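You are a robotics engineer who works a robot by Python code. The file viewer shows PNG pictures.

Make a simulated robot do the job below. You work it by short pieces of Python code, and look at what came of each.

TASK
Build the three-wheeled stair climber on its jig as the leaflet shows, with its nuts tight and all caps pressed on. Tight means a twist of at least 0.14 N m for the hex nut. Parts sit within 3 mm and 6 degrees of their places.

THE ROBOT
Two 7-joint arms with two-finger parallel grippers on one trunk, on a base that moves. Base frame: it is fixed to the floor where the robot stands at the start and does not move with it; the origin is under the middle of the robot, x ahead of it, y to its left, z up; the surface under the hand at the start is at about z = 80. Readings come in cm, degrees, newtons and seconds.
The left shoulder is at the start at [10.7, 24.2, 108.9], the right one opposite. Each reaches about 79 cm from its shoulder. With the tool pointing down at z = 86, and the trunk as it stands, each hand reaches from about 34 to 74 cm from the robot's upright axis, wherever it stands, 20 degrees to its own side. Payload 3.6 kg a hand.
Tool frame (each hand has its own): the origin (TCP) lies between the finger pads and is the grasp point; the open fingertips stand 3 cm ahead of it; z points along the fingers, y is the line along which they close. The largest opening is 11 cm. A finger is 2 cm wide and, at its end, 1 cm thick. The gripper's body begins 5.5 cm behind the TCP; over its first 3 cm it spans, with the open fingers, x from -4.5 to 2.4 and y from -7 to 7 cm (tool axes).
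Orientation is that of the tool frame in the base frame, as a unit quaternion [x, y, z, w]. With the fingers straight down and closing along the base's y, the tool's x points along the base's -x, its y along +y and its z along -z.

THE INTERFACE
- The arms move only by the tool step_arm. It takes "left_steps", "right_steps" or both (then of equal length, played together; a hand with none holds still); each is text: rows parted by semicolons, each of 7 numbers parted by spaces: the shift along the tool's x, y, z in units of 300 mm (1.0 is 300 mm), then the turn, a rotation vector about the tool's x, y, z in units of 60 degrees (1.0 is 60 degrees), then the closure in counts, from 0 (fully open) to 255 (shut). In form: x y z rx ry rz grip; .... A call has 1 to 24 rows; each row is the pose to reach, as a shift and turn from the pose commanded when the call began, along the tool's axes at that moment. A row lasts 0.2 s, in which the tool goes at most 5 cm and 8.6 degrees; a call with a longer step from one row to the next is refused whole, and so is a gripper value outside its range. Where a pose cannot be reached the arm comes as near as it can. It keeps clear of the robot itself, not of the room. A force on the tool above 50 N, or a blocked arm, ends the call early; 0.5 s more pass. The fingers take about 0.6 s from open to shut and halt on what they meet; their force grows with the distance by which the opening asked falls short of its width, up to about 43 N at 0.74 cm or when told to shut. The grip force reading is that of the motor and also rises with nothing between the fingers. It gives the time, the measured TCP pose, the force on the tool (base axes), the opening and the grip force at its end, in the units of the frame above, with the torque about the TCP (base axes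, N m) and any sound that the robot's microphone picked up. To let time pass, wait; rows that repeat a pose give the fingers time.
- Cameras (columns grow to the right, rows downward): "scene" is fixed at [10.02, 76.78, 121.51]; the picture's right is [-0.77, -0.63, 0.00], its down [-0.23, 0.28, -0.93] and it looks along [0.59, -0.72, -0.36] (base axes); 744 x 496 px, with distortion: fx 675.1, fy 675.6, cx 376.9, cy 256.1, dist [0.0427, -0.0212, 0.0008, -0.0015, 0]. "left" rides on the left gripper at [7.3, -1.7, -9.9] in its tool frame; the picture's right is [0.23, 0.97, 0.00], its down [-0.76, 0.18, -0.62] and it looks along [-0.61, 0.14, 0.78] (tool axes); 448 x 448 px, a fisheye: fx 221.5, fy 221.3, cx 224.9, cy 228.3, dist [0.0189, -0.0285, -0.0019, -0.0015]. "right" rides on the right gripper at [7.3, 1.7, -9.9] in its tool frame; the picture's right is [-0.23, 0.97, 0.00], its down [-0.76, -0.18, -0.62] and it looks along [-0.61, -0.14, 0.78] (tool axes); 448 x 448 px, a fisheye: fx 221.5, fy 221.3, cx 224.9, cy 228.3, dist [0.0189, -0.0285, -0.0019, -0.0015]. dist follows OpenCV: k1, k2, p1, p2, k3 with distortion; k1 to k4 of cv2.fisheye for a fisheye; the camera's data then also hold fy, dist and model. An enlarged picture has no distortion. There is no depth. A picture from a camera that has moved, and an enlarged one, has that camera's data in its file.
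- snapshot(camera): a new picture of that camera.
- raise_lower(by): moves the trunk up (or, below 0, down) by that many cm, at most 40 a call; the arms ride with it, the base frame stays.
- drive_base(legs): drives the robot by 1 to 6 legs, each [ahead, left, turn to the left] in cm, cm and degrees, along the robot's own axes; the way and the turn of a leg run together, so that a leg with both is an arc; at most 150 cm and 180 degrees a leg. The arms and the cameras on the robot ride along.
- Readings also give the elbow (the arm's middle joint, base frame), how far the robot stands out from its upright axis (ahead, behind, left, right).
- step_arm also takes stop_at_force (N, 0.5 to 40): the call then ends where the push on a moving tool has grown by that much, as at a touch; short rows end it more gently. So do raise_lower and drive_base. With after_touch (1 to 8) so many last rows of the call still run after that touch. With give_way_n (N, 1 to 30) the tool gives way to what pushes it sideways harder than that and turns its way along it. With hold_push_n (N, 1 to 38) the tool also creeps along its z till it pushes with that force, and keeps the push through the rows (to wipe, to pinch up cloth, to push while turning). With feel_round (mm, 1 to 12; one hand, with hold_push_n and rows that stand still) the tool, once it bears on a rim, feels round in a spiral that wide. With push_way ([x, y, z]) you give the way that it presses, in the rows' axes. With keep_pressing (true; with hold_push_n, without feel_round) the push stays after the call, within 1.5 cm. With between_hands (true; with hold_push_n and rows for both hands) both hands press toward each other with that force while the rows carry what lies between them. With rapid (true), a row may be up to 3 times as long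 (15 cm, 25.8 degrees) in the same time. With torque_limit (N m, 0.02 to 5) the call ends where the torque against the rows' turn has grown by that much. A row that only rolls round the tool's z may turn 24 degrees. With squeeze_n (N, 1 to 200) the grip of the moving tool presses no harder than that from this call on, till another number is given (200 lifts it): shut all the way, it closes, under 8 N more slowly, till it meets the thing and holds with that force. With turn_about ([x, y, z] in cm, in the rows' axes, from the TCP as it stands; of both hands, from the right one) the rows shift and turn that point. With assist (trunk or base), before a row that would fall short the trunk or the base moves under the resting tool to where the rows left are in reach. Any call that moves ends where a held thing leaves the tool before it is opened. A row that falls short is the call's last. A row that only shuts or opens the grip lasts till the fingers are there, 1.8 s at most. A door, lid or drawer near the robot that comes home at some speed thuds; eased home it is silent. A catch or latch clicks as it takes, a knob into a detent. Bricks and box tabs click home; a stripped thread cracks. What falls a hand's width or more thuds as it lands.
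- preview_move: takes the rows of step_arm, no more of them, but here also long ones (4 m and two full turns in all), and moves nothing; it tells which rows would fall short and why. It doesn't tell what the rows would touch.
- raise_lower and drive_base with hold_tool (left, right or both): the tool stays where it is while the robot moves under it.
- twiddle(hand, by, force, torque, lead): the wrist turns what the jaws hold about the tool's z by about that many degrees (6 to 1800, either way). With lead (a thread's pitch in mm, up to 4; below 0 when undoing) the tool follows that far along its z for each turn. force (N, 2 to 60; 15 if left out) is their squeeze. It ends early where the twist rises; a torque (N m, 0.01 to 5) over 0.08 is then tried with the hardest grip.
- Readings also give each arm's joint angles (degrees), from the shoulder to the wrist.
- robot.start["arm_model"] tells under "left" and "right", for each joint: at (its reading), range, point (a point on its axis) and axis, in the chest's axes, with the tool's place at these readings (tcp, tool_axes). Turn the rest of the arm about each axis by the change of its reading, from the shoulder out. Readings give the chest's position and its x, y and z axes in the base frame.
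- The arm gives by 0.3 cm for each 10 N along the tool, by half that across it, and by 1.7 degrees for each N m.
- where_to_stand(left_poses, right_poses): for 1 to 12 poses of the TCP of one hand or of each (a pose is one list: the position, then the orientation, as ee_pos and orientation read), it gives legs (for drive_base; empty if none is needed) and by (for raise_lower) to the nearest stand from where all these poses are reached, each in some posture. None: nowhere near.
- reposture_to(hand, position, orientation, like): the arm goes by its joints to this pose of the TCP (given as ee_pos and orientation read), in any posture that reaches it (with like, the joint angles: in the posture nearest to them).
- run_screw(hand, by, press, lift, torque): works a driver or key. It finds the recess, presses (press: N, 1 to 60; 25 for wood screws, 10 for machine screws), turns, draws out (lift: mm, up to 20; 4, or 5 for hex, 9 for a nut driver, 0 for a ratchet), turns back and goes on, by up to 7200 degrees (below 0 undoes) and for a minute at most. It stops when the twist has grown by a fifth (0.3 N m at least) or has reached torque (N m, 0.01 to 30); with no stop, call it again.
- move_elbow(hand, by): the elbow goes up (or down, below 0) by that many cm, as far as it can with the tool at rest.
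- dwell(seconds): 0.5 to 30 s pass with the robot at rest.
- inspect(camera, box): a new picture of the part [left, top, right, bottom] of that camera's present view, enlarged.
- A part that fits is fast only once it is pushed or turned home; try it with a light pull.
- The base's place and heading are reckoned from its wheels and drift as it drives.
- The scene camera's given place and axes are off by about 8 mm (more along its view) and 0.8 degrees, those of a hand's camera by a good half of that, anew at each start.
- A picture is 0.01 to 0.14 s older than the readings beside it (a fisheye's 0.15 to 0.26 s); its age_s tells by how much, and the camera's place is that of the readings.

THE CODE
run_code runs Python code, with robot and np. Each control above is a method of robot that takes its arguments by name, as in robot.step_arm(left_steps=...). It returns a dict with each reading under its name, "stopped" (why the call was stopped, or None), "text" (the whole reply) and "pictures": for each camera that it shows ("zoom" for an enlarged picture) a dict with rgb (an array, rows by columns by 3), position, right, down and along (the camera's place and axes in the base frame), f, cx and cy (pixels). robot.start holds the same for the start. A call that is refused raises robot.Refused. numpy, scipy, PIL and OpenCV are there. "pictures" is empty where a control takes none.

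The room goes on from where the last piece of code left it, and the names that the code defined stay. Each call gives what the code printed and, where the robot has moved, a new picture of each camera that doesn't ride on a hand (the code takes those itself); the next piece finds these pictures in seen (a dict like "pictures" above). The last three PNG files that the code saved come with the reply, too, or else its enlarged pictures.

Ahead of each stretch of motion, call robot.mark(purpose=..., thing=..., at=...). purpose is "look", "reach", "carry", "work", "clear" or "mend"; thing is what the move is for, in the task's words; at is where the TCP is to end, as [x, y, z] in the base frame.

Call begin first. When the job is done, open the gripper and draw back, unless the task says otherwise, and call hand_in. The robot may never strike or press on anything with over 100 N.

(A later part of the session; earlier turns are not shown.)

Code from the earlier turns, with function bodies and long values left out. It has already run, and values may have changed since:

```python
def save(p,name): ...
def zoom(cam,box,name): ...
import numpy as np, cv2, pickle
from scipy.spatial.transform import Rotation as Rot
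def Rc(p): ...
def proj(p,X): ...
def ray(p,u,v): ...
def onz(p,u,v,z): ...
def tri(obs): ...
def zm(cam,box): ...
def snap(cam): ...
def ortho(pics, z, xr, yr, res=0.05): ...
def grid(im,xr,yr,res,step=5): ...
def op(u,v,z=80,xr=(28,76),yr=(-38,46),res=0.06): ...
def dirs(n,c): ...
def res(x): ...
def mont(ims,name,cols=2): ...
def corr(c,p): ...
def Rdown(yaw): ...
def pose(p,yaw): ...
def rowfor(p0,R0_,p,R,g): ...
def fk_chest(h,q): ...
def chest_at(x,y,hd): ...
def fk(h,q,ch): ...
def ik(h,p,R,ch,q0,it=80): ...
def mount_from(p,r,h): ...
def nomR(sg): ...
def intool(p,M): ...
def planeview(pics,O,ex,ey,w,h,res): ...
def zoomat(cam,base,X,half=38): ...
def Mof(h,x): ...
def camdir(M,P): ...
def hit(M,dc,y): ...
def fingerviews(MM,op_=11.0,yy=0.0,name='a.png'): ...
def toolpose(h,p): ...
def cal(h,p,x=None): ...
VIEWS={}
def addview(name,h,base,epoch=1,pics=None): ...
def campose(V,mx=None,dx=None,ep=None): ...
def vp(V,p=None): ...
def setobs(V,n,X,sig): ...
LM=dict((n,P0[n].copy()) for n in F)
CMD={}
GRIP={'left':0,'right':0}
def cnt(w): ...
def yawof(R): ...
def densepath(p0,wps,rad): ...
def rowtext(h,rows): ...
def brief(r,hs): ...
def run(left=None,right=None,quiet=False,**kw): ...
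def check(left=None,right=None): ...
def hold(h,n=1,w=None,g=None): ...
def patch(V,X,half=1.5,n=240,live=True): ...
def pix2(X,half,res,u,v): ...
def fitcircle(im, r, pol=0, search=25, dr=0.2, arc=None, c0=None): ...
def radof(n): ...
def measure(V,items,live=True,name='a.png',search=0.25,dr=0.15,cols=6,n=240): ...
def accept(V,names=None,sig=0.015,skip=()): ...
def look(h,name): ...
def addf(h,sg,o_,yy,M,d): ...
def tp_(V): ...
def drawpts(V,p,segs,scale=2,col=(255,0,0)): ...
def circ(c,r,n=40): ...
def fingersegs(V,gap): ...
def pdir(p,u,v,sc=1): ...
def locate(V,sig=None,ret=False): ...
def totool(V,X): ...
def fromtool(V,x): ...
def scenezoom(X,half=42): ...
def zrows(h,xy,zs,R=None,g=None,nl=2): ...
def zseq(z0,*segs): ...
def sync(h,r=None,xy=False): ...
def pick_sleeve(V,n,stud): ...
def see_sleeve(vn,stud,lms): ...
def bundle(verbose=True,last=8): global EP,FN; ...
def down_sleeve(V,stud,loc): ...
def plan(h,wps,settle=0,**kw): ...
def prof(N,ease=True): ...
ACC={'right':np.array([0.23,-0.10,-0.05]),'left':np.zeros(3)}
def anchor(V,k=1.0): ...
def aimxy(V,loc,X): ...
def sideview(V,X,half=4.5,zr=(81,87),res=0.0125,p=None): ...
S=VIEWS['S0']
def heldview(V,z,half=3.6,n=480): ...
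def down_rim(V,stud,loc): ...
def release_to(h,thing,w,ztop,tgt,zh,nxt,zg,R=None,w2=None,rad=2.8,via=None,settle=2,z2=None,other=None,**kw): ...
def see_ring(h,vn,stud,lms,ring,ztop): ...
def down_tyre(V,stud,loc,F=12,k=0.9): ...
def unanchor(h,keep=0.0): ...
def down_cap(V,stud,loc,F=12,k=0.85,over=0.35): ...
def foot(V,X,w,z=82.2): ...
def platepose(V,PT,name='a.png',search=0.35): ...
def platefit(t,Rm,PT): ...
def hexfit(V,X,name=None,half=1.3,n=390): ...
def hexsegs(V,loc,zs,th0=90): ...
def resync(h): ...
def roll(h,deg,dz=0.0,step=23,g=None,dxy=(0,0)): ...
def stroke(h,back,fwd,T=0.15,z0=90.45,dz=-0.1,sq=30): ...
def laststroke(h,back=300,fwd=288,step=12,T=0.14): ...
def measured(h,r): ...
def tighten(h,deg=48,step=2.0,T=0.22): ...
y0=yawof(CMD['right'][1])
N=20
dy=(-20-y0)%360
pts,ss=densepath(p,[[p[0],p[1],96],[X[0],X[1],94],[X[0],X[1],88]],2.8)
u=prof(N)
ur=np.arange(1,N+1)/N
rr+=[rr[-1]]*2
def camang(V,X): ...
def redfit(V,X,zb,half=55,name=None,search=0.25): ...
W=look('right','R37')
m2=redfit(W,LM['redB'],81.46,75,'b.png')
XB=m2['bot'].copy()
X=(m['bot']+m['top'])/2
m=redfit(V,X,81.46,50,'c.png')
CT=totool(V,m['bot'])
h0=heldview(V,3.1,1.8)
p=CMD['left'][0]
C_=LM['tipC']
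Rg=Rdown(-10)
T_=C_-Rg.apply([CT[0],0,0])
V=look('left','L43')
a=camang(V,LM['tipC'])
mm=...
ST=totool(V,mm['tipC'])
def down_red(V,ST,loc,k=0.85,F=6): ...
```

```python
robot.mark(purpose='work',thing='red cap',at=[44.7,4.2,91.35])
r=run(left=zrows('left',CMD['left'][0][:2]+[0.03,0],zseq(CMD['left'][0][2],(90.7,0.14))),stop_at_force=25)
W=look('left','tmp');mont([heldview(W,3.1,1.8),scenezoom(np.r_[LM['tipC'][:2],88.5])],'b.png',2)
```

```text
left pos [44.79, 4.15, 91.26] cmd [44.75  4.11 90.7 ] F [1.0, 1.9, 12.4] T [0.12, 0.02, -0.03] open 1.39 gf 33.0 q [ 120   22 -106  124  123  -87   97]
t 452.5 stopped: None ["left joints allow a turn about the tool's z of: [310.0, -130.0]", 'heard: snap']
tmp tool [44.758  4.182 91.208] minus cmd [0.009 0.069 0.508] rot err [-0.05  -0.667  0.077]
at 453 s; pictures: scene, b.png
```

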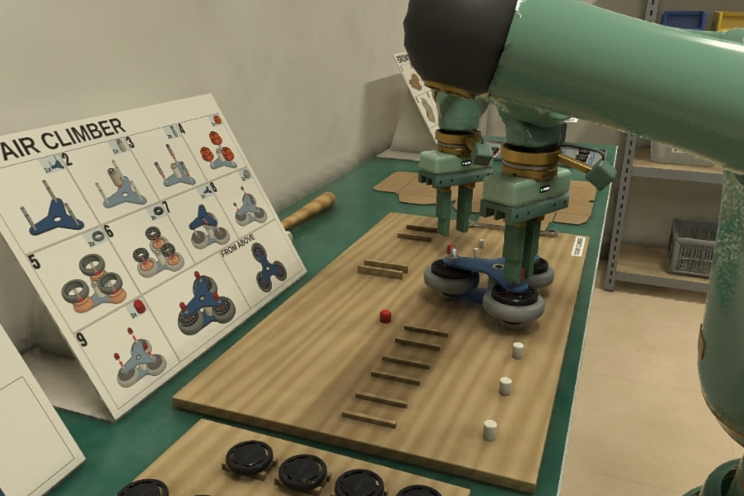

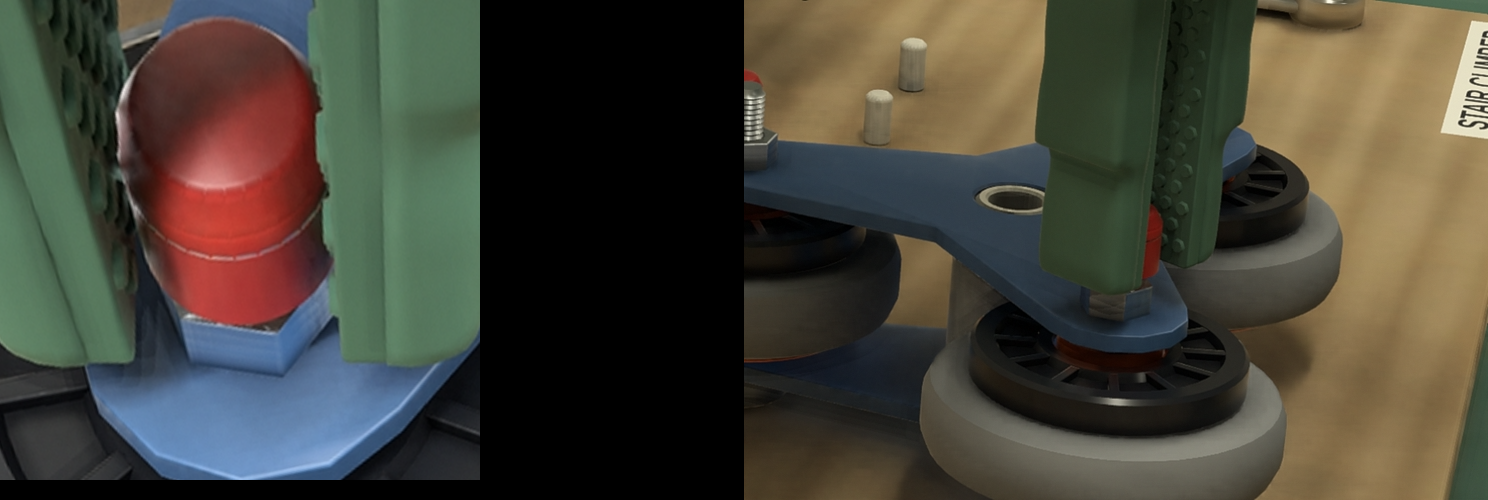

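```python
CMD['left']=(CMD['left'][0],Rot.from_euler('y',-0.25,degrees=True)*CMD['left'][1]);unanchor('left',0.3)
p=CMD['left'][0];X=LM['redA']+[0.03,0.05,0]
robot.mark(purpose='clear',thing='red cap',at=[p[0],p[1],95.5])
run(left=hold('left',1,w=2.7),quiet=True)
rl=plan('left',[[p[0],p[1],96],[X[0],X[1],94],[X[0],X[1],88]],R=17,rad=2.8,rs=(0.2,0.9),settle=1)
anchor(VIEWS['R37'],0.6)
rr=hold('right',4)+plan('right',[[XB[0],XB[1],84.68]],v=1.3)
robot.mark(purpose='reach',thing='red cap',at=[XB[0],XB[1],84.68])
r=run(left=rl,right=rr)
r=run(right=hold('right',2,g=255),squeeze_n=35)
V=look('right','R38');m=redfit(V,XB,81.46,50,'c.png');CT=totool(V,m['bot']);print({k:totool(V,m[k]) for k in m});h0=heldview(V,3.1,1.8)
unanchor('right');p=CMD['right'][0];B_=LM['tipB']+[0.1,-0.12,0];Rg=Rdown(10);T_=B_-Rg.apply([CT[0],0,0])
robot.mark(purpose='carry',thing='red cap',at=[T_[0],T_[1],91.2])
r=run(right=plan('right',[[p[0],p[1],93.5],[T_[0],T_[1],96],[T_[0],T_[1],93.6]],R=Rg,rs=(0.05,0.9),rad=3.3,settle=2))
V=look('right','R39')
measure(V,['tipA',('hubtop',LM['hubtop'],0.61,1),'peg3',('tipB',LM['tipB'],0.295,0,(20,180))],name='a.png',search=0.3,dr=0.03)
mont([h0,heldview(V,3.1,1.8)],'b.png',2)
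```

```text
left pos [57.93, 13.65, 87.95] cmd [57.91 13.57 88.  ] F [-0.8, -0.1, -0.7] T [-0.03, 0.02, -0.02] open 2.77 gf 0.0 q [ 114   24 -111   93  125  -87   91]
right pos [65.01, -12.68, 84.6] cmd [ 64.86 -12.69  84.68] F [-0.1, 0.8, -0.6] T [-0.01, 0.0, -0.04] open 2.7 gf 0.1 q [ 110   36 -111  100 -112   86 -105]
t 456.7 stopped: None ["left joints allow a turn about the tool's z of: [300.0, -100.0]", "right joints allow a turn about the tool's z of: [300.0, -70.0]"]
right pos [65.08, -12.73, 84.62] cmd [ 64.86 -12.69  84.68] F [-0.4, 0.5, 0.6] T [0.0, 0.0, 0.04] open 1.39 gf 34.5 q [ 110   36 -111  100 -112   86 -105]
t 457.8 stopped: None ["right joints allow a turn about the tool's z of: [300.0, -70.0]"]
R38 tool [ 64.97  -12.622  84.589] minus cmd [ 0.115  0.067 -0.091] rot err [ 0.149  0.41  -0.02 ]
{'bot': array([ 0.046, -0.003,  3.1  ]), 'grv': array([ 0.02 , -0.015,  2.369]), 'top': array([ 0.008, -0.024,  1.929])}
right pos [48.42, -5.9, 93.56] cmd [48.41 -6.   93.6 ] F [1.2, 0.7, 0.2] T [-0.03, -0.01, -0.03] open 1.39 gf 34.5 q [ 120   24 -101  123 -107   93 -103]
t 460.3 stopped: None ["right joints allow a turn about the tool's z of: [310.0, -70.0]"]
R39 tool [48.366 -5.87  93.567] minus cmd [-0.041  0.13  -0.033] rot err [ 0.312  0.261 -0.084]
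at 460 s; pictures: scene, c.png, a.png, b.png
```

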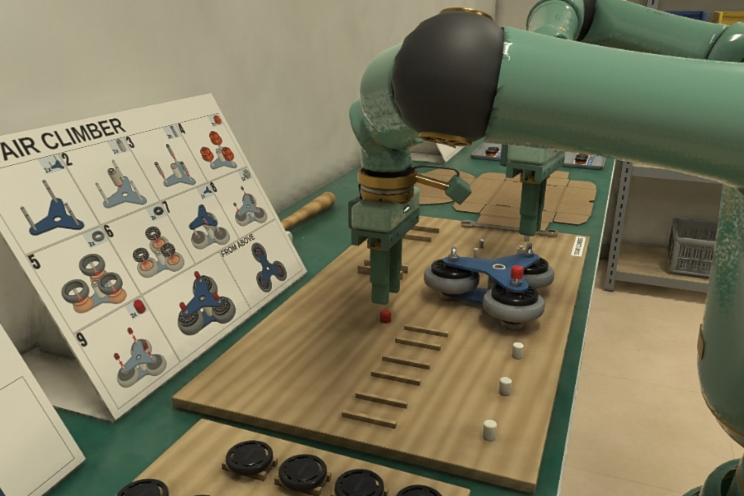

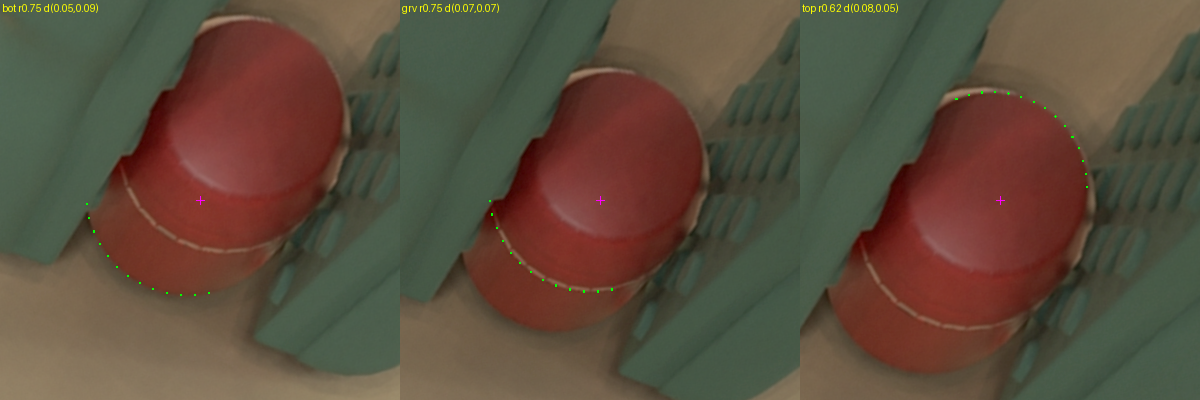

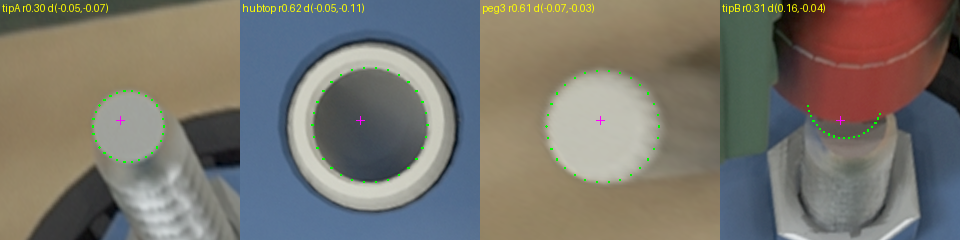

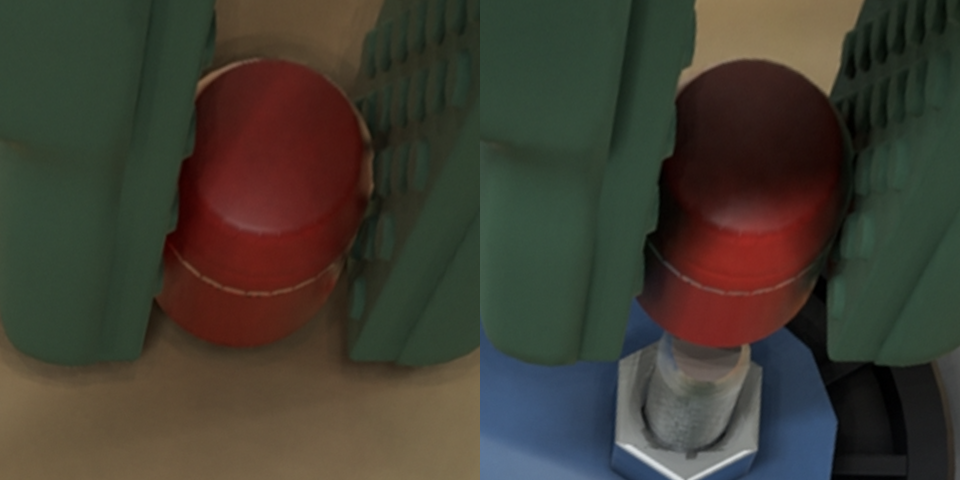

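```python
ST=totool(V,LM['tipB']+[-0.05,-0.08,0]);print(ST)
r=down_red(V,ST,[0.05,0,3.13])
```

```text
[ 0.153 -0.098  4.57 ]
shift [-0.097 -0.087]
tip at 92.13 19
right pos [48.47, -6.03, 91.26] cmd [48.27 -5.98 90.83] F [0.5, -0.5, 4.8] T [-0.04, -0.01, -0.01] open 1.39 gf 34.6 q [ 117   23 -104  123 -110   91 -101]
t 464.4 stopped: None ["right joints allow a turn about the tool's z of: [310.0, -70.0]"]
tmp tool [48.386 -6.011 91.181] minus cmd [ 0.112 -0.035  0.351] rot err [ 0.283  0.176 -0.05 ]
at 464 s; pictures: scene, b.png
```

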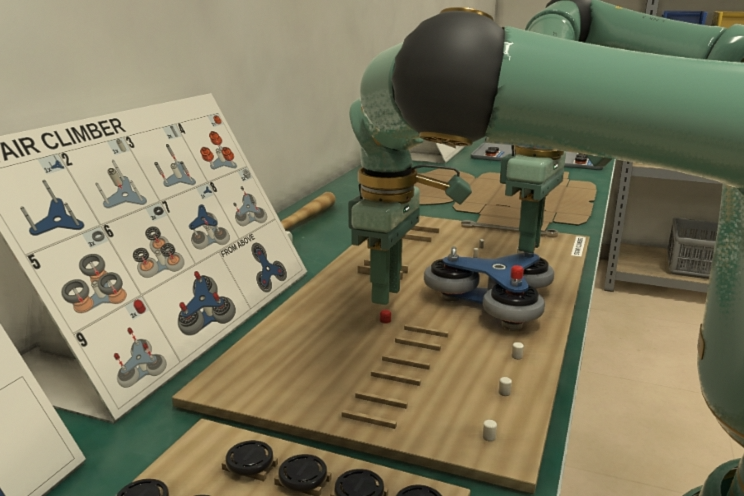

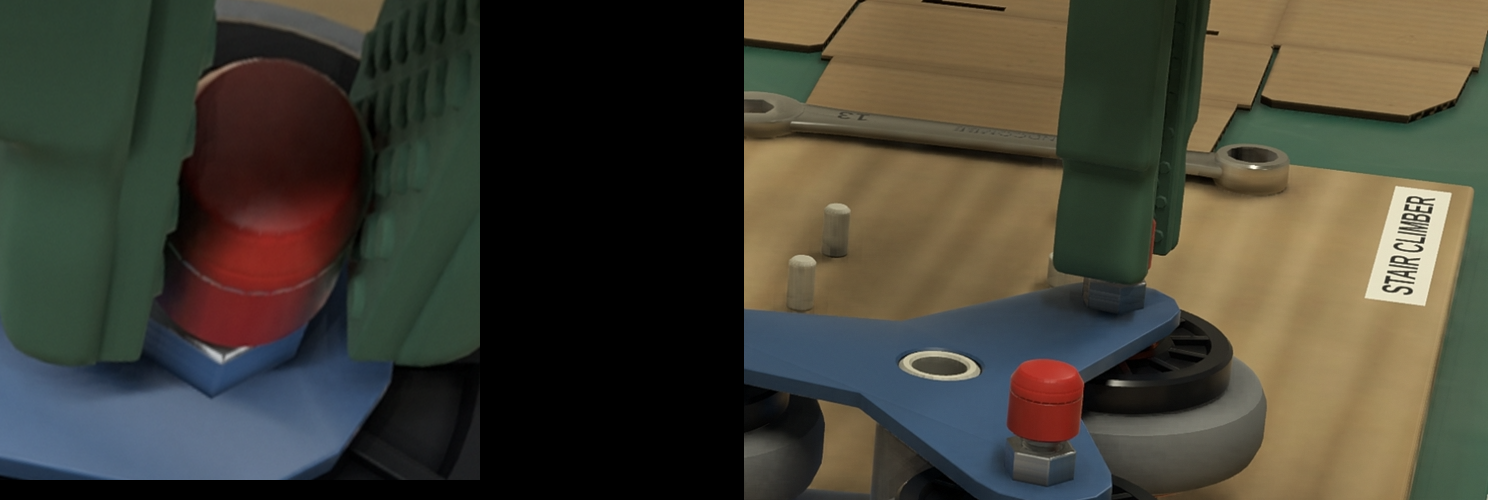

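```python
p=CMD['right'][0]
print(p, CMD['left'][0], GRIP)
robot.mark(purpose='work',thing='red cap',at=[float(p[0]),float(p[1]),91.0])
r=run(right=zrows('right',p[:2],zseq(p[2],(90.35,0.14))),stop_at_force=25)
print(r['text'] if isinstance(r,dict) else r)
```

```text
[48.275 -5.976 90.83 ] [57.91  13.566 88.   ] {'left': 192, 'right': 255}
right pos [48.46, -6.02, 91.25] cmd [48.27 -5.98 90.35] F [1.3, -0.6, 17.4] T [-0.02, -0.02, 0.02] open 1.39 gf 34.7 q [ 117   23 -104  124 -111   90 -101]
t 465.3 stopped: None ["right joints allow a turn about the tool's z of: [310.0, -70.0]", 'heard: snap']
time_s: 465.3
left_ee_pos: [57.9, 13.61, 87.96]
left_orientation: [-0.147, 0.989, -0.002, -0.002]
left_force: [1.0, 0.0, 0.1]
left_torque: [0.03, 0.0, 0.0]
left_opening: 2.77
left_grip_force: 0.0
left_joint angles: [114.1, 24.2, -111.0, 93.3, 125.2, -87.0, 90.6]
left_elbow: [37.69, 32.41, 115.06]
right_ee_pos: [48.46, -6.02, 91.25]
right_orientation: [-0.086, 0.996, 0.004, 0.0]
right_force: [1.3, -0.6, 17.4]
right_torque: [-0.02, -0.02, 0.02]
right_opening: 1.39
right_grip_force: 34.7
right_joint angles: [117.1, 23.4, -103.7, 123.6, -110.6, 90.4, -101.2]
right_elbow: [57.83, -32.45, 116.7]
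right joints allow a turn about the tool's z of: [310.0, -70.0]
trunk travel left (down, up): [-22.0, 54.3]
robot x, y, heading: [10.05, -12.37, 17.5]
stands out: [58.8, 30.4, 41.7, 40.2]
chest position: [18.02, -9.69, 110.83]
chest axes: [[0.9286, 0.2925, -0.2284], [-0.3005, 0.9538, 0.0], [0.2178, 0.0687, 0.9736]]
heard: snap
at 465 s; pictures: scene
```

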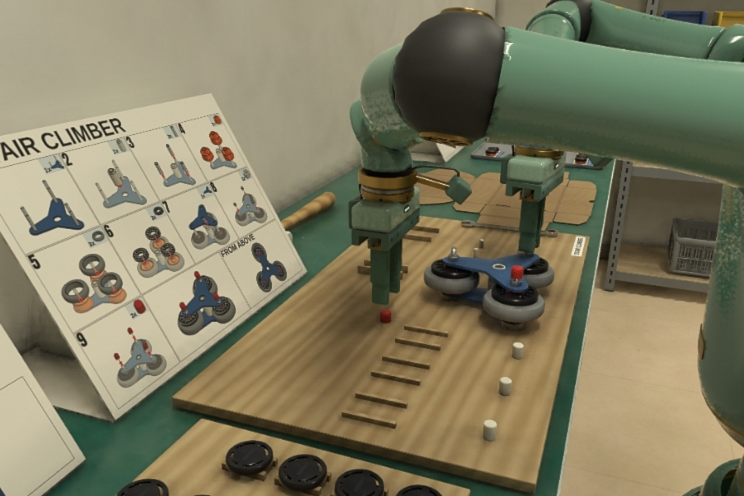

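```python
import inspect as _i
V=look('left','redA')
m=redfit(V,LM['redA'],81.46,75,'a.png')
print(m, LM['redA'], ACC)
```

```text
redA tool [57.938 13.633 87.971] minus cmd [ 0.029  0.067 -0.029] rot err [-0.173  0.128 -0.107]
{'bot': array([58.06 , 13.518, 81.49 ]), 'grv': array([58.127, 13.54 , 82.22 ]), 'top': array([58.13 , 13.573, 82.66 ])} [57.88  13.516 82.622] {'right': array([-0.035,  0.11 , -0.028]), 'left': array([0., 0., 0.])}
at 465 s; pictures: a.png
```

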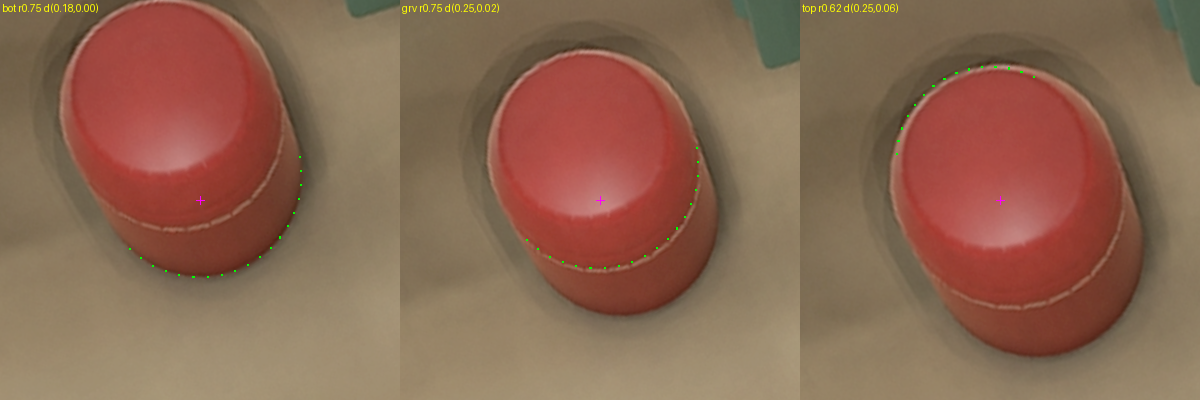

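```python
import dis,io
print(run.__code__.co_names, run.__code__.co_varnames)
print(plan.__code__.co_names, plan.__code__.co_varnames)
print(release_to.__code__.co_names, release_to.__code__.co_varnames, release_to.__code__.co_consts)
h=hold('right',2,w=2.7); print(type(h),len(h),h[0])
s=io.StringIO(); dis.dis(run,file=s); print(s.getvalue()[:5000])
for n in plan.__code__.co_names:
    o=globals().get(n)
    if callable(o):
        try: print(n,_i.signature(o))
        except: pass
```

```text
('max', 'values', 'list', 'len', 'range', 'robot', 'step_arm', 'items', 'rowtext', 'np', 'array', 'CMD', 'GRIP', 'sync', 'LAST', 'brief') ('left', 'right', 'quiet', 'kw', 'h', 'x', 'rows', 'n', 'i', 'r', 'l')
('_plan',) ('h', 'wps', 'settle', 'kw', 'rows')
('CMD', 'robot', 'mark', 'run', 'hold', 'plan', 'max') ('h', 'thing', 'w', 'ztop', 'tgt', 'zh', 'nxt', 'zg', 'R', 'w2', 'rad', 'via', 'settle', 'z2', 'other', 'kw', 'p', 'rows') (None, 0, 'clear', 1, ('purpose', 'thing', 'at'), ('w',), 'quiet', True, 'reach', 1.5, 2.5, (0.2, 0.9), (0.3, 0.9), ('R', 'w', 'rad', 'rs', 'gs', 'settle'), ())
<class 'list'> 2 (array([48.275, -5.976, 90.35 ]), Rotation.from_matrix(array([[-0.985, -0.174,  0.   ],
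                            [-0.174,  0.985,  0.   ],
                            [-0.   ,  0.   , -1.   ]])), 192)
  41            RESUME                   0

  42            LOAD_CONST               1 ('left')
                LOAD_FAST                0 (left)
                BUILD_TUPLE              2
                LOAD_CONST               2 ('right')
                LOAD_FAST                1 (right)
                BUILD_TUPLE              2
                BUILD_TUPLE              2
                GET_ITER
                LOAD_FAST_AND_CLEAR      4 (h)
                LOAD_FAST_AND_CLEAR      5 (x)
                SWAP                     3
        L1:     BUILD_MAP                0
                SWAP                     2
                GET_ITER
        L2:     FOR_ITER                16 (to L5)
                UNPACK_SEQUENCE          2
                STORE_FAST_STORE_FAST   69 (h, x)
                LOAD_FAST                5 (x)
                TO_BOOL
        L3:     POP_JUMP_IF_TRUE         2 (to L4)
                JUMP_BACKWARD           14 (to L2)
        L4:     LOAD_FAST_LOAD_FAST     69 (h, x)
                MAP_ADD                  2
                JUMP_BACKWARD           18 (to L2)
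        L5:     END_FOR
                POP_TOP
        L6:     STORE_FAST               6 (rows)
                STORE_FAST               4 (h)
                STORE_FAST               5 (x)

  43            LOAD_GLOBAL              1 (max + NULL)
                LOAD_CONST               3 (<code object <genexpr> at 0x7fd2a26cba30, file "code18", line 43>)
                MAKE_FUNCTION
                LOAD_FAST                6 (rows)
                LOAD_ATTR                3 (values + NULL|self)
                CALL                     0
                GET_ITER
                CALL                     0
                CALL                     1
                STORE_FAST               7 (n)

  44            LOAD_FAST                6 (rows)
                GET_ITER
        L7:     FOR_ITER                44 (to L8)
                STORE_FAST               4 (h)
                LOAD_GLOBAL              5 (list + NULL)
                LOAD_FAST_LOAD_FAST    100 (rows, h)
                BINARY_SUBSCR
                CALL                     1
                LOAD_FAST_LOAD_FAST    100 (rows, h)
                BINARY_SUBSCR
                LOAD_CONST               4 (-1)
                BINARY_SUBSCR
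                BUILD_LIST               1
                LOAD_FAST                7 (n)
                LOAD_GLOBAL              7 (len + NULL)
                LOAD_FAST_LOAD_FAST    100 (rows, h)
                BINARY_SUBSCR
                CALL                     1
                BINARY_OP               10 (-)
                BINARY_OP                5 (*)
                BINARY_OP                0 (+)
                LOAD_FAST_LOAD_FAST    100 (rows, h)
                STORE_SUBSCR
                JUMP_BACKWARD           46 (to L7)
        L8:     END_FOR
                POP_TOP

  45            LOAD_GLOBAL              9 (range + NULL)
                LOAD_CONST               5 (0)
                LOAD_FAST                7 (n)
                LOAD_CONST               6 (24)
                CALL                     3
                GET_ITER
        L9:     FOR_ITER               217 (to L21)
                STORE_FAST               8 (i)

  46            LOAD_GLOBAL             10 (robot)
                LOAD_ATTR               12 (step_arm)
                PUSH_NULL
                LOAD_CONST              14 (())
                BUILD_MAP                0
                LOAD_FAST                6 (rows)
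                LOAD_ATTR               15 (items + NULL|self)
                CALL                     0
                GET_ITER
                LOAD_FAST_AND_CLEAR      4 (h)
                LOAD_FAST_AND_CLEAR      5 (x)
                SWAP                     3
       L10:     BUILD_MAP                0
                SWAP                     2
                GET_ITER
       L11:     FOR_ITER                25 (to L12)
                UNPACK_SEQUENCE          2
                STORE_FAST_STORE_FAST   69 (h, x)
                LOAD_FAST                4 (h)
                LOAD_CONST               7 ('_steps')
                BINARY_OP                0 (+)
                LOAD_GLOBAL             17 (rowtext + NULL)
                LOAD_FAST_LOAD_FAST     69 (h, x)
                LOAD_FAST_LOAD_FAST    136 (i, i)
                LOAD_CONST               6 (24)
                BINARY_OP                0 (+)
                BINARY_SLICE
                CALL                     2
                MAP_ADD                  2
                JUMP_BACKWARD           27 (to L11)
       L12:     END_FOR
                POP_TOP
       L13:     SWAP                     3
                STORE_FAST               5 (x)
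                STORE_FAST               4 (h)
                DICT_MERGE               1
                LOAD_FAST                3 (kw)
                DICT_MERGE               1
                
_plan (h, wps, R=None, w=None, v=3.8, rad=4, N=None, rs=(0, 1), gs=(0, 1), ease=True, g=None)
at 465 s; pictures: none, as the robot has not moved
```

```python
anchor(V,0.7)
pr=CMD['right'][0].copy(); Rr=CMD['right'][1]
robot.mark(purpose='clear',thing='red cap',at=[float(pr[0]),float(pr[1]),91.2])
g=cnt(2.7)
run(right=[(np.array([pr[0],pr[1],90.9]),Rr,g),(np.array([pr[0],pr[1],91.2]),Rr,g)],quiet=True)
tg=np.array([m['bot'][0],m['bot'][1],84.68])
rr=plan('right',[[pr[0],pr[1],98],[54,-24,103]],rad=3.5)
ll=plan('left',[tg],v=1.0,settle=1)
print(len(rr),len(ll))
robot.mark(purpose='reach',thing='red cap',at=[float(x) for x in tg])
run(left=ll,right=rr)
run(left=hold('left',2,g=255),squeeze_n=35)
V=look('left','redAheld')
m2=redfit(V,m['bot'],81.46,50,'a.png'); CT=totool(V,m2['bot']); print(m2,CT)
heldview(V,3.2)
```

```text
10 7
left pos [57.9, 13.56, 84.51] cmd [58.06 13.52 84.68] F [0.1, -0.9, 0.0] T [-0.04, -0.02, 0.01] open 2.77 gf 0.0 q [ 110   24 -112   92  121  -84   90]
right pos [54.26, -24.13, 103.11] cmd [ 54. -24. 103.] F [-0.4, 0.4, -0.3] T [0.0, 0.0, -0.02] open 2.69 gf 0.1 q [ 139   61 -105  130 -103  112 -142]
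t 468.5 stopped: None ["left joints allow a turn about the tool's z of: [280.0, -100.0]", "right joints allow a turn about the tool's z of: [320.0, -30.0]"]
left pos [57.9, 13.56, 84.52] cmd [58.06 13.52 84.68] F [-0.4, 0.9, 2.0] T [-0.02, -0.01, -0.01] open 1.37 gf 34.4 q [ 110   23 -112   92  121  -84   90]
t 469.5 stopped: None ["left joints allow a turn about the tool's z of: [280.0, -100.0]"]
redAheld tool [58.005 13.526 84.537] minus cmd [-0.055  0.008 -0.143] rot err [-0.253  0.388 -0.133]
{'bot': array([57.928, 13.498, 81.49 ]), 'grv': array([58.011, 13.531, 82.22 ]), 'top': array([57.994, 13.536, 82.66 ])} [0.059 0.002 3.047]
at 470 s; pictures: scene, a.png
```

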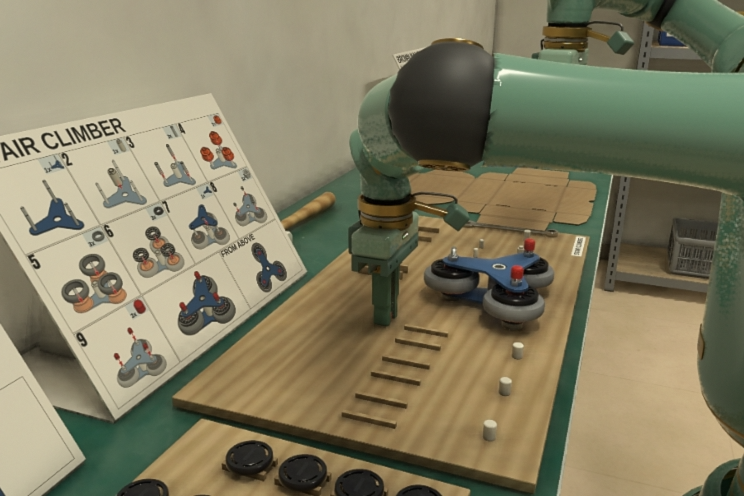

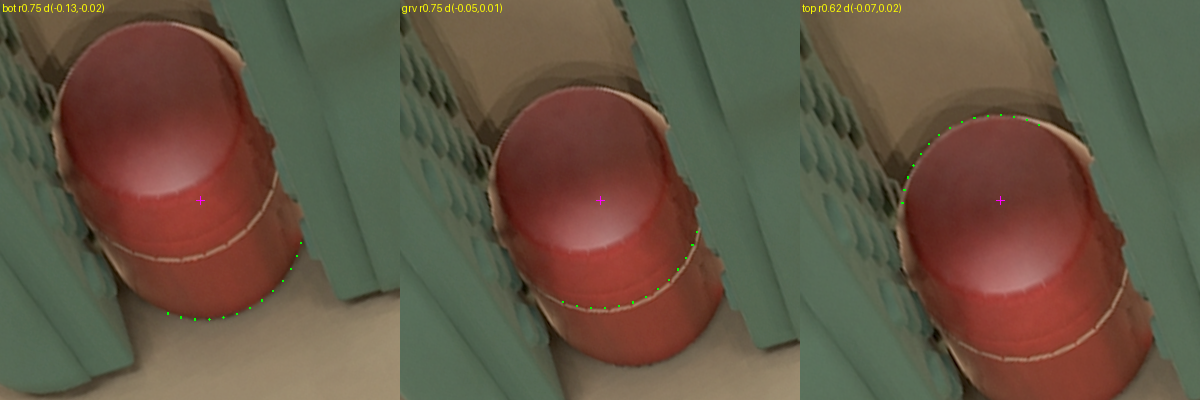

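```python
unanchor('left',0.3)
p=CMD['left'][0].copy()
print({k:v for k,v in LM.items() if 'A' in k or 'hub' in k or 'peg' in k})
tA=np.array([LM['tipA'][0],LM['tipA'][1]-0.04,93.3])
robot.mark(purpose='carry',thing='red cap',at=[float(tA[0]),float(tA[1]),91.1])
run(left=plan('left',[[p[0],p[1],95.5],[tA[0],tA[1],95.5],tA],R=Rdown(10),rad=3.0,v=3.0,settle=2))
V=look('left','tipA')
from PIL import Image
heldview(V,3.6)
import inspect as _i
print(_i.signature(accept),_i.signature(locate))
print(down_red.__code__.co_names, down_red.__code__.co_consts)
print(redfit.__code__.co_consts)
```

```text
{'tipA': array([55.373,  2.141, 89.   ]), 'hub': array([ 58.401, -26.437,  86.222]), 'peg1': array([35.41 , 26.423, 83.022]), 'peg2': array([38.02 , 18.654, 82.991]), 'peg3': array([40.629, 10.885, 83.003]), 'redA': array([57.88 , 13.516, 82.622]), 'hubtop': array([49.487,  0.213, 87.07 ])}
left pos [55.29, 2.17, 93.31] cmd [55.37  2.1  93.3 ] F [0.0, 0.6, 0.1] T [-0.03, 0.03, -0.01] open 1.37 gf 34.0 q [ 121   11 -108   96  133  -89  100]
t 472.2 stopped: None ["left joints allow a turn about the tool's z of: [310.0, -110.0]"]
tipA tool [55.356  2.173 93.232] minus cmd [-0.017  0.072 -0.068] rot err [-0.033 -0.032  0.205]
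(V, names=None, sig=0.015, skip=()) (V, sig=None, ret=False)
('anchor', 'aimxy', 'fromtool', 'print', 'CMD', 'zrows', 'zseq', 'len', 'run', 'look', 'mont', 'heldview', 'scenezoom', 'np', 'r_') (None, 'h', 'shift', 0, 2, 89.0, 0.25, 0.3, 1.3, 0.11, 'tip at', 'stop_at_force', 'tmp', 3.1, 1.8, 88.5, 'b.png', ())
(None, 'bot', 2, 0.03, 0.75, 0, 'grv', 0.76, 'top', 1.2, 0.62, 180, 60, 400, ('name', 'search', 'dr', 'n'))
at 472 s; pictures: scene, 1107_zoom.png
```

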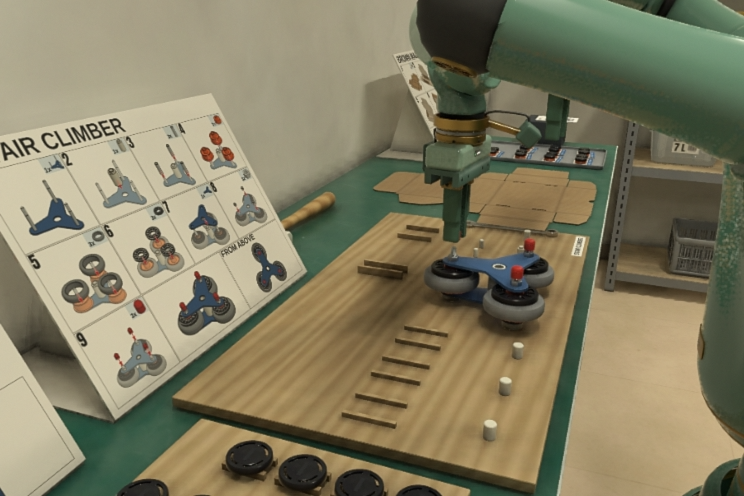

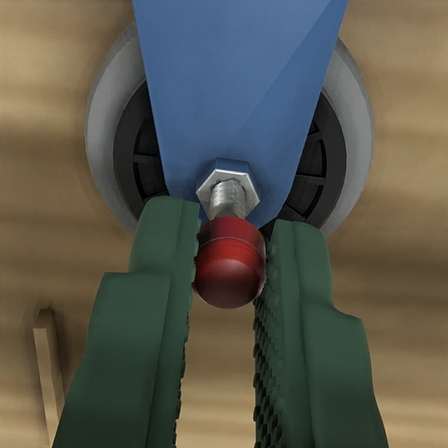

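```python
s=io.StringIO(); dis.dis(redfit,file=s); t=s.getvalue()
import re
print('\n'.join(re.sub(r'\s+',' ',l) for l in t.splitlines() if l.strip())[:3500])
print(type(V), V.keys() if isinstance(V,dict) else dir(V))
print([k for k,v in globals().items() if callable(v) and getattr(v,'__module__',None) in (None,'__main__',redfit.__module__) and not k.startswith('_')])
```

```text
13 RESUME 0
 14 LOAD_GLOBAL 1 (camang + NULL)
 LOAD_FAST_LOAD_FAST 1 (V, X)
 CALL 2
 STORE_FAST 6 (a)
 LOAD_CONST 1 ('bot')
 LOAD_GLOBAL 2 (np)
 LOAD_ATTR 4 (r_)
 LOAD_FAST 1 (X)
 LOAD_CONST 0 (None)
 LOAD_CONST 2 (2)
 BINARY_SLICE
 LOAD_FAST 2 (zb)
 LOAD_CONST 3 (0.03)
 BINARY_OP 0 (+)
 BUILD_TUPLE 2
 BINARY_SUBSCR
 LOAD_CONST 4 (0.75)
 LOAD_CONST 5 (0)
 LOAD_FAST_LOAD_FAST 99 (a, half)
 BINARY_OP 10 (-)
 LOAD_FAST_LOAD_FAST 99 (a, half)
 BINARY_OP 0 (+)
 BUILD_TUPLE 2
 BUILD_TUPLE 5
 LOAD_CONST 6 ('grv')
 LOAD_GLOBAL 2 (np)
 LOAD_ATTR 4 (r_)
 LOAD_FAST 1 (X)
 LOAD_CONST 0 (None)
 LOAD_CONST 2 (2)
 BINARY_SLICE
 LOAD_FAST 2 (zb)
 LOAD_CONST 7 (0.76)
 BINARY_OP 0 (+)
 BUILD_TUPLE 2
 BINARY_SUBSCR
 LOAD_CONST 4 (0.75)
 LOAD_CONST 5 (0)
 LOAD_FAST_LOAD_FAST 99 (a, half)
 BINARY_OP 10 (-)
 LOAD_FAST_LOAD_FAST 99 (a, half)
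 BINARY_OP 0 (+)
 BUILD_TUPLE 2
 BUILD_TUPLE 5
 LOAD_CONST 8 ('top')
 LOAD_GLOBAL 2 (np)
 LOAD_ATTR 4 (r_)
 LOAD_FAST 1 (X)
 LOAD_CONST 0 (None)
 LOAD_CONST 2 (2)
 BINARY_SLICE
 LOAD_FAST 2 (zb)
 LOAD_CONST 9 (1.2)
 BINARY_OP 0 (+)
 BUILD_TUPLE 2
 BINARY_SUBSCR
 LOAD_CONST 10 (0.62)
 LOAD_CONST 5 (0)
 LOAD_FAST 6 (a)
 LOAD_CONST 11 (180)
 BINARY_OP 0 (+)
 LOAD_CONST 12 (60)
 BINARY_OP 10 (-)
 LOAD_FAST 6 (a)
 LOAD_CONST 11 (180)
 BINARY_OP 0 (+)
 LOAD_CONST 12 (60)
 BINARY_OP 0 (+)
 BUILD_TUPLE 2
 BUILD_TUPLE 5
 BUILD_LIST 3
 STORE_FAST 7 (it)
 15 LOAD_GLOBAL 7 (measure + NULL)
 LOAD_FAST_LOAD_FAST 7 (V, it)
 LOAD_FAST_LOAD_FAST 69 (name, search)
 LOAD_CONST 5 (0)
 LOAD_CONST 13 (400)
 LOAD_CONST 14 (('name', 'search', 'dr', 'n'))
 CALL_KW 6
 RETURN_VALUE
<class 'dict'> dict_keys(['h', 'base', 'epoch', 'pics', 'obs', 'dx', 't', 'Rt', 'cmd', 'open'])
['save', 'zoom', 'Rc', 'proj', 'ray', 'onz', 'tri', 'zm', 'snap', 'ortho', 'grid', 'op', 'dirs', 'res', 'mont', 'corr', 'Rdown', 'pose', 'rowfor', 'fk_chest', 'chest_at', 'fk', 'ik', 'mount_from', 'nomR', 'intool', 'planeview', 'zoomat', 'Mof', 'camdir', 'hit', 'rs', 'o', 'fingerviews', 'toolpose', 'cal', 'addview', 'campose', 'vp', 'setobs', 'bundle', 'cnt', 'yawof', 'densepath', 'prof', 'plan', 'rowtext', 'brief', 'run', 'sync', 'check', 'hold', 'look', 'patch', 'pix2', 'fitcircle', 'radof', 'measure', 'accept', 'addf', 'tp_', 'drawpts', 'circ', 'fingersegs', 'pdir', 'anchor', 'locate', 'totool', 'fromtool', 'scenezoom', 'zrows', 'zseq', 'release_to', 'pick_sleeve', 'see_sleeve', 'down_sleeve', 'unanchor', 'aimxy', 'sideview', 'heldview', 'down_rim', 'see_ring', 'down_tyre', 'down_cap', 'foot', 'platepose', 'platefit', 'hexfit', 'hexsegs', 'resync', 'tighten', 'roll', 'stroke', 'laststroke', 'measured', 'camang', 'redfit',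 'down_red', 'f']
at 472 s; pictures: none, as the robot has not moved
```

```python
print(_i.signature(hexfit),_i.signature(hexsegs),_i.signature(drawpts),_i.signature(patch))
X=np.array([55.37,2.12,89.0]); a=camang(V,X)
it=[('tip',X,0.40,0,(a-60,a+60)),('hubtop',LM['hubtop'],None,0,(0,360))]
try:
    mm=measure(V,[it[0]],name='a.png',search=0.25,dr=0,n=400); print(mm, totool(V,mm['tip']))
except Exception as e: print('err',e)
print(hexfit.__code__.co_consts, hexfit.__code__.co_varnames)
im=heldview(V,4.6,half=1.6,n=700)
print(type(im))
save(im,'b.png') if im is not None else None
```

```text
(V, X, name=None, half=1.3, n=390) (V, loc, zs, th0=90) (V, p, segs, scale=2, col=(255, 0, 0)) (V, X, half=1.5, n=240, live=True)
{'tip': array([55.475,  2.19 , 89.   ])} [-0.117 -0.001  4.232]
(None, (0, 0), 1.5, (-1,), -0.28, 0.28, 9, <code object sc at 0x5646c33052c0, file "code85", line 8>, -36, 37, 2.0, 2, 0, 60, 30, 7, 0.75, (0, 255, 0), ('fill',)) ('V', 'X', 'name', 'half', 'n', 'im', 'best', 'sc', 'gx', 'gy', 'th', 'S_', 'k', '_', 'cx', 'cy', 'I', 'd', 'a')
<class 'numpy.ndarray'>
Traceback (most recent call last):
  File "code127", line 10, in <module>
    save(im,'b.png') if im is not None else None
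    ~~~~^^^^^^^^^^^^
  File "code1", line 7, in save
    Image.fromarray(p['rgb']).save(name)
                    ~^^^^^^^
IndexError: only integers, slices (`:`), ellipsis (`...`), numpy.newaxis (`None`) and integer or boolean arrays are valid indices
at 472 s; pictures: a.png
```

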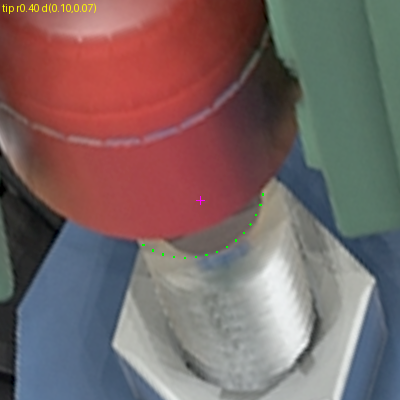

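```python
hx=hexfit(V,np.array([55.37,2.12,87.83]),name='h.png'); print(hx)
mm=measure(V,[('tip33',X,0.33,0,(a-50,a+50)),('nuthole',np.array([55.37,2.12,87.83]),0.42,0,(a-80,a+80)),('hubtop',LM['hubtop'],0.8,0,(0,360))],name='a.png',search=0.25,dr=0,n=400)
for k,v in mm.items(): print(k,v,totool(V,v))
Image.fromarray(np.asarray(im).astype(np.uint8)).save('b.png')
```

```text
(array([55.37 ,  2.107, 87.83 ]), np.float64(15.0), <PIL.Image.Image image mode=RGB size=390x390 at 0x7FD2A279C410>)
tip33 [55.426  2.124 89.   ] [-0.058 -0.058  4.232]
nuthole [55.367  2.136 87.83 ] [-0.002 -0.035  5.402]
hubtop [49.476  0.127 87.07 ] [ 6.153 -0.968  6.16 ]
at 472 s; pictures: h.png, a.png, b.png
```

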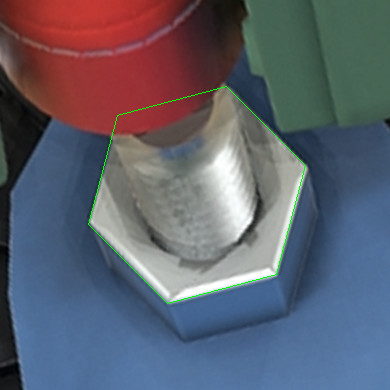

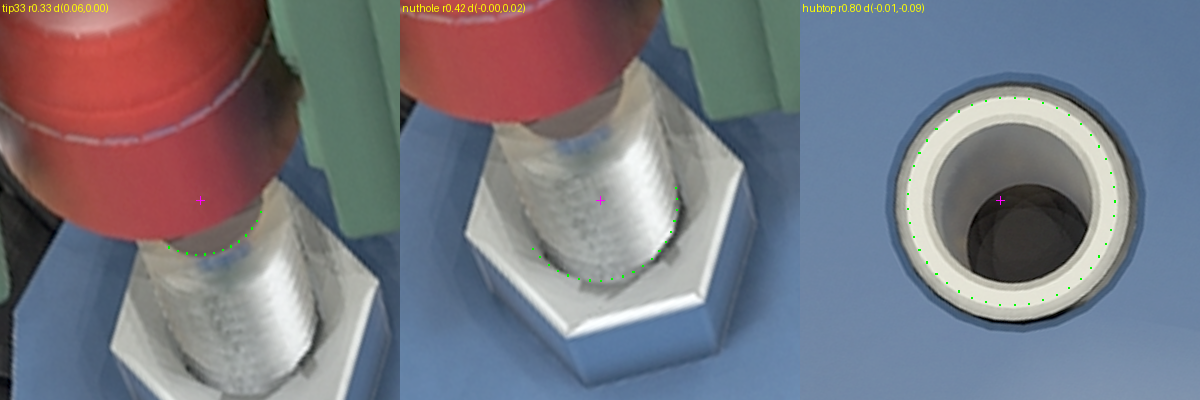

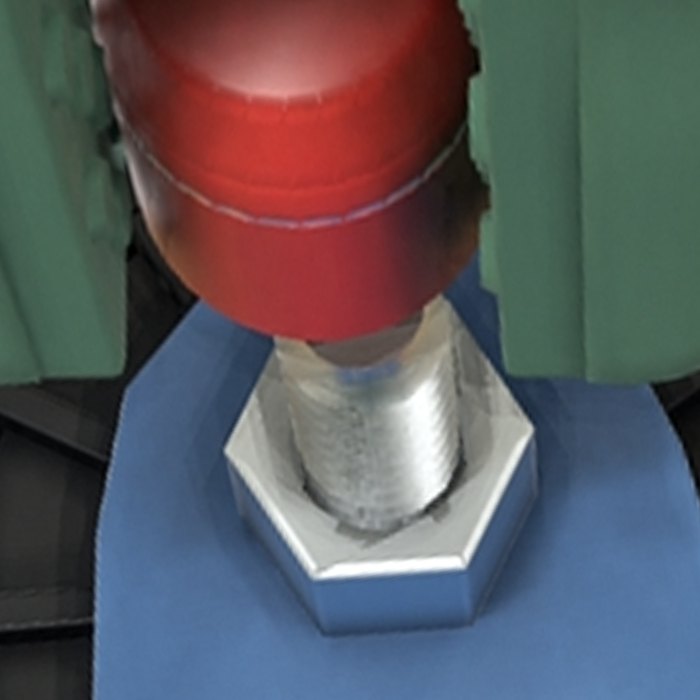

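```python
ST=totool(V,np.array([55.38,2.12,89.0])); print(ST)
robot.mark(purpose='carry',thing='red cap',at=[55.36,2.08,91.1])
r=down_red(V,ST,[0.03,0,3.05])
print(CMD['left'][0])
```

```text
[-0.012 -0.054  4.232]
shift [ 0.049 -0.035]
tip at 92.05 19
left pos [55.56, 2.0, 91.12] cmd [55.41  2.13 91.12] F [0.2, 1.0, 2.7] T [0.0, 0.02, 0.01] open 1.37 gf 34.7 q [ 119   10 -108   96  130  -87  100]
t 476.4 stopped: stopped in row 18 (left hand): the force on the tool changed by as much as was asked; the commanded pose now lies on the row's line, as far along as the tool got ["left joints allow a turn about the tool's z of: [310.0, -110.0]", "stopped in row 18 (left hand): the force on the tool changed by as much as was asked; the commanded pose now lies on the row's line, as far along as the tool got"]
tmp tool [55.517  2.021 91.122] minus cmd [ 0.109 -0.106  0.   ] rot err [ 0.095 -0.032  0.199]
[55.408  2.127 91.122]
at 476 s; pictures: scene, b.png
```

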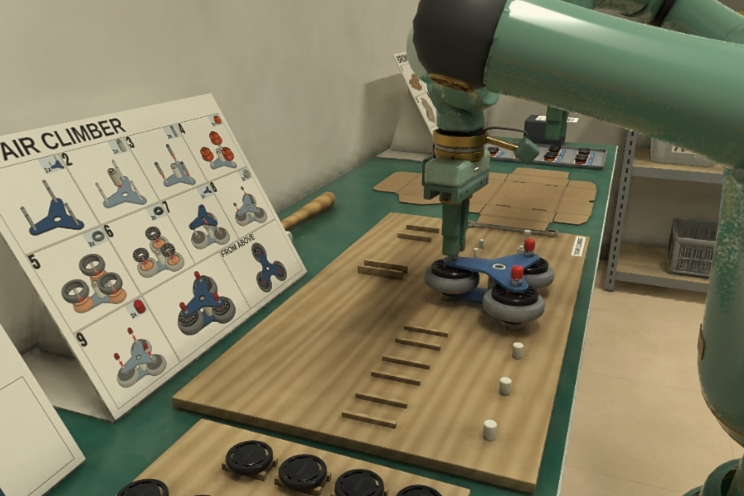

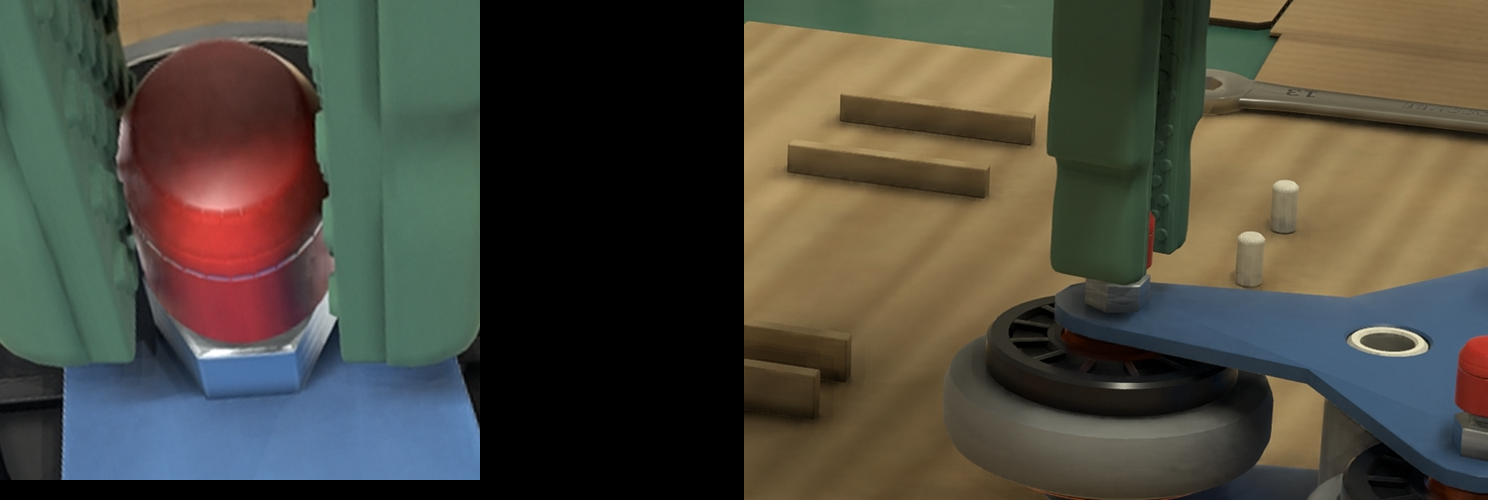

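```python
p=CMD['left'][0].copy()
robot.mark(purpose='work',thing='red cap',at=[float(p[0]),float(p[1]),91.0])
r=run(left=zrows('left',p[:2],zseq(p[2],(90.25,0.15))),stop_at_force=22)
```

```text
left pos [55.55, 2.03, 91.1] cmd [55.41  2.13 90.25] F [-0.6, 2.6, 20.2] T [0.1, -0.01, 0.02] open 1.37 gf 34.6 q [ 119   10 -108   96  129  -87  100]
t 477.8 stopped: None ["left joints allow a turn about the tool's z of: [310.0, -110.0]", 'heard: snap']
at 478 s; pictures: scene
```

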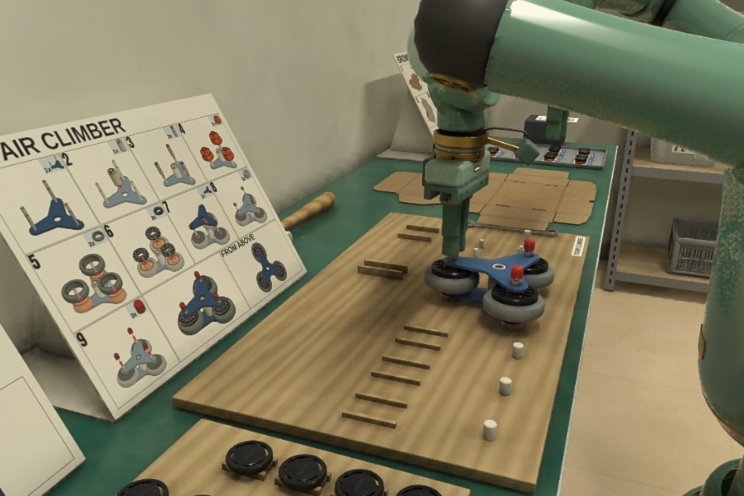

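```python
p=CMD['left'][0].copy(); Rl=CMD['left'][1]; g=cnt(2.7)
robot.mark(purpose='clear',thing='red cap',at=[56.0,16.0,104.0])
run(left=[(np.array([p[0],p[1],90.8]),Rl,g),(np.array([p[0],p[1],91.1]),Rl,g)],quiet=True)
run(left=plan('left',[[p[0],p[1],99],[56,16,104]],rad=3.5,settle=2))
def show(x,name):
    if isinstance(x,dict): x=x['rgb']
    (x if isinstance(x,Image.Image) else Image.fromarray(np.asarray(x).astype(np.uint8))).save(name)
show(scenezoom([49.5,0,86],75),'a.png')
z=robot.inspect(camera='scene',box=[100,240,310,400]); show(z['pictures']['zoom'],'b.png')
z=robot.snapshot(camera='left'); show(z['pictures']['left'],'c.png')
```

```text
left pos [56.08, 16.09, 104.09] cmd [ 56.  16. 104.] F [-0.4, 0.3, 1.0] T [0.01, 0.01, 0.01] open 2.8 gf 0.0 q [ 132   29 -106   94  148 -106   86]
t 480.9 stopped: None ["left joints allow a turn about the tool's z of: [300.0, -110.0]"]
at 481 s; pictures: scene, a.png, b.png, c.png
```

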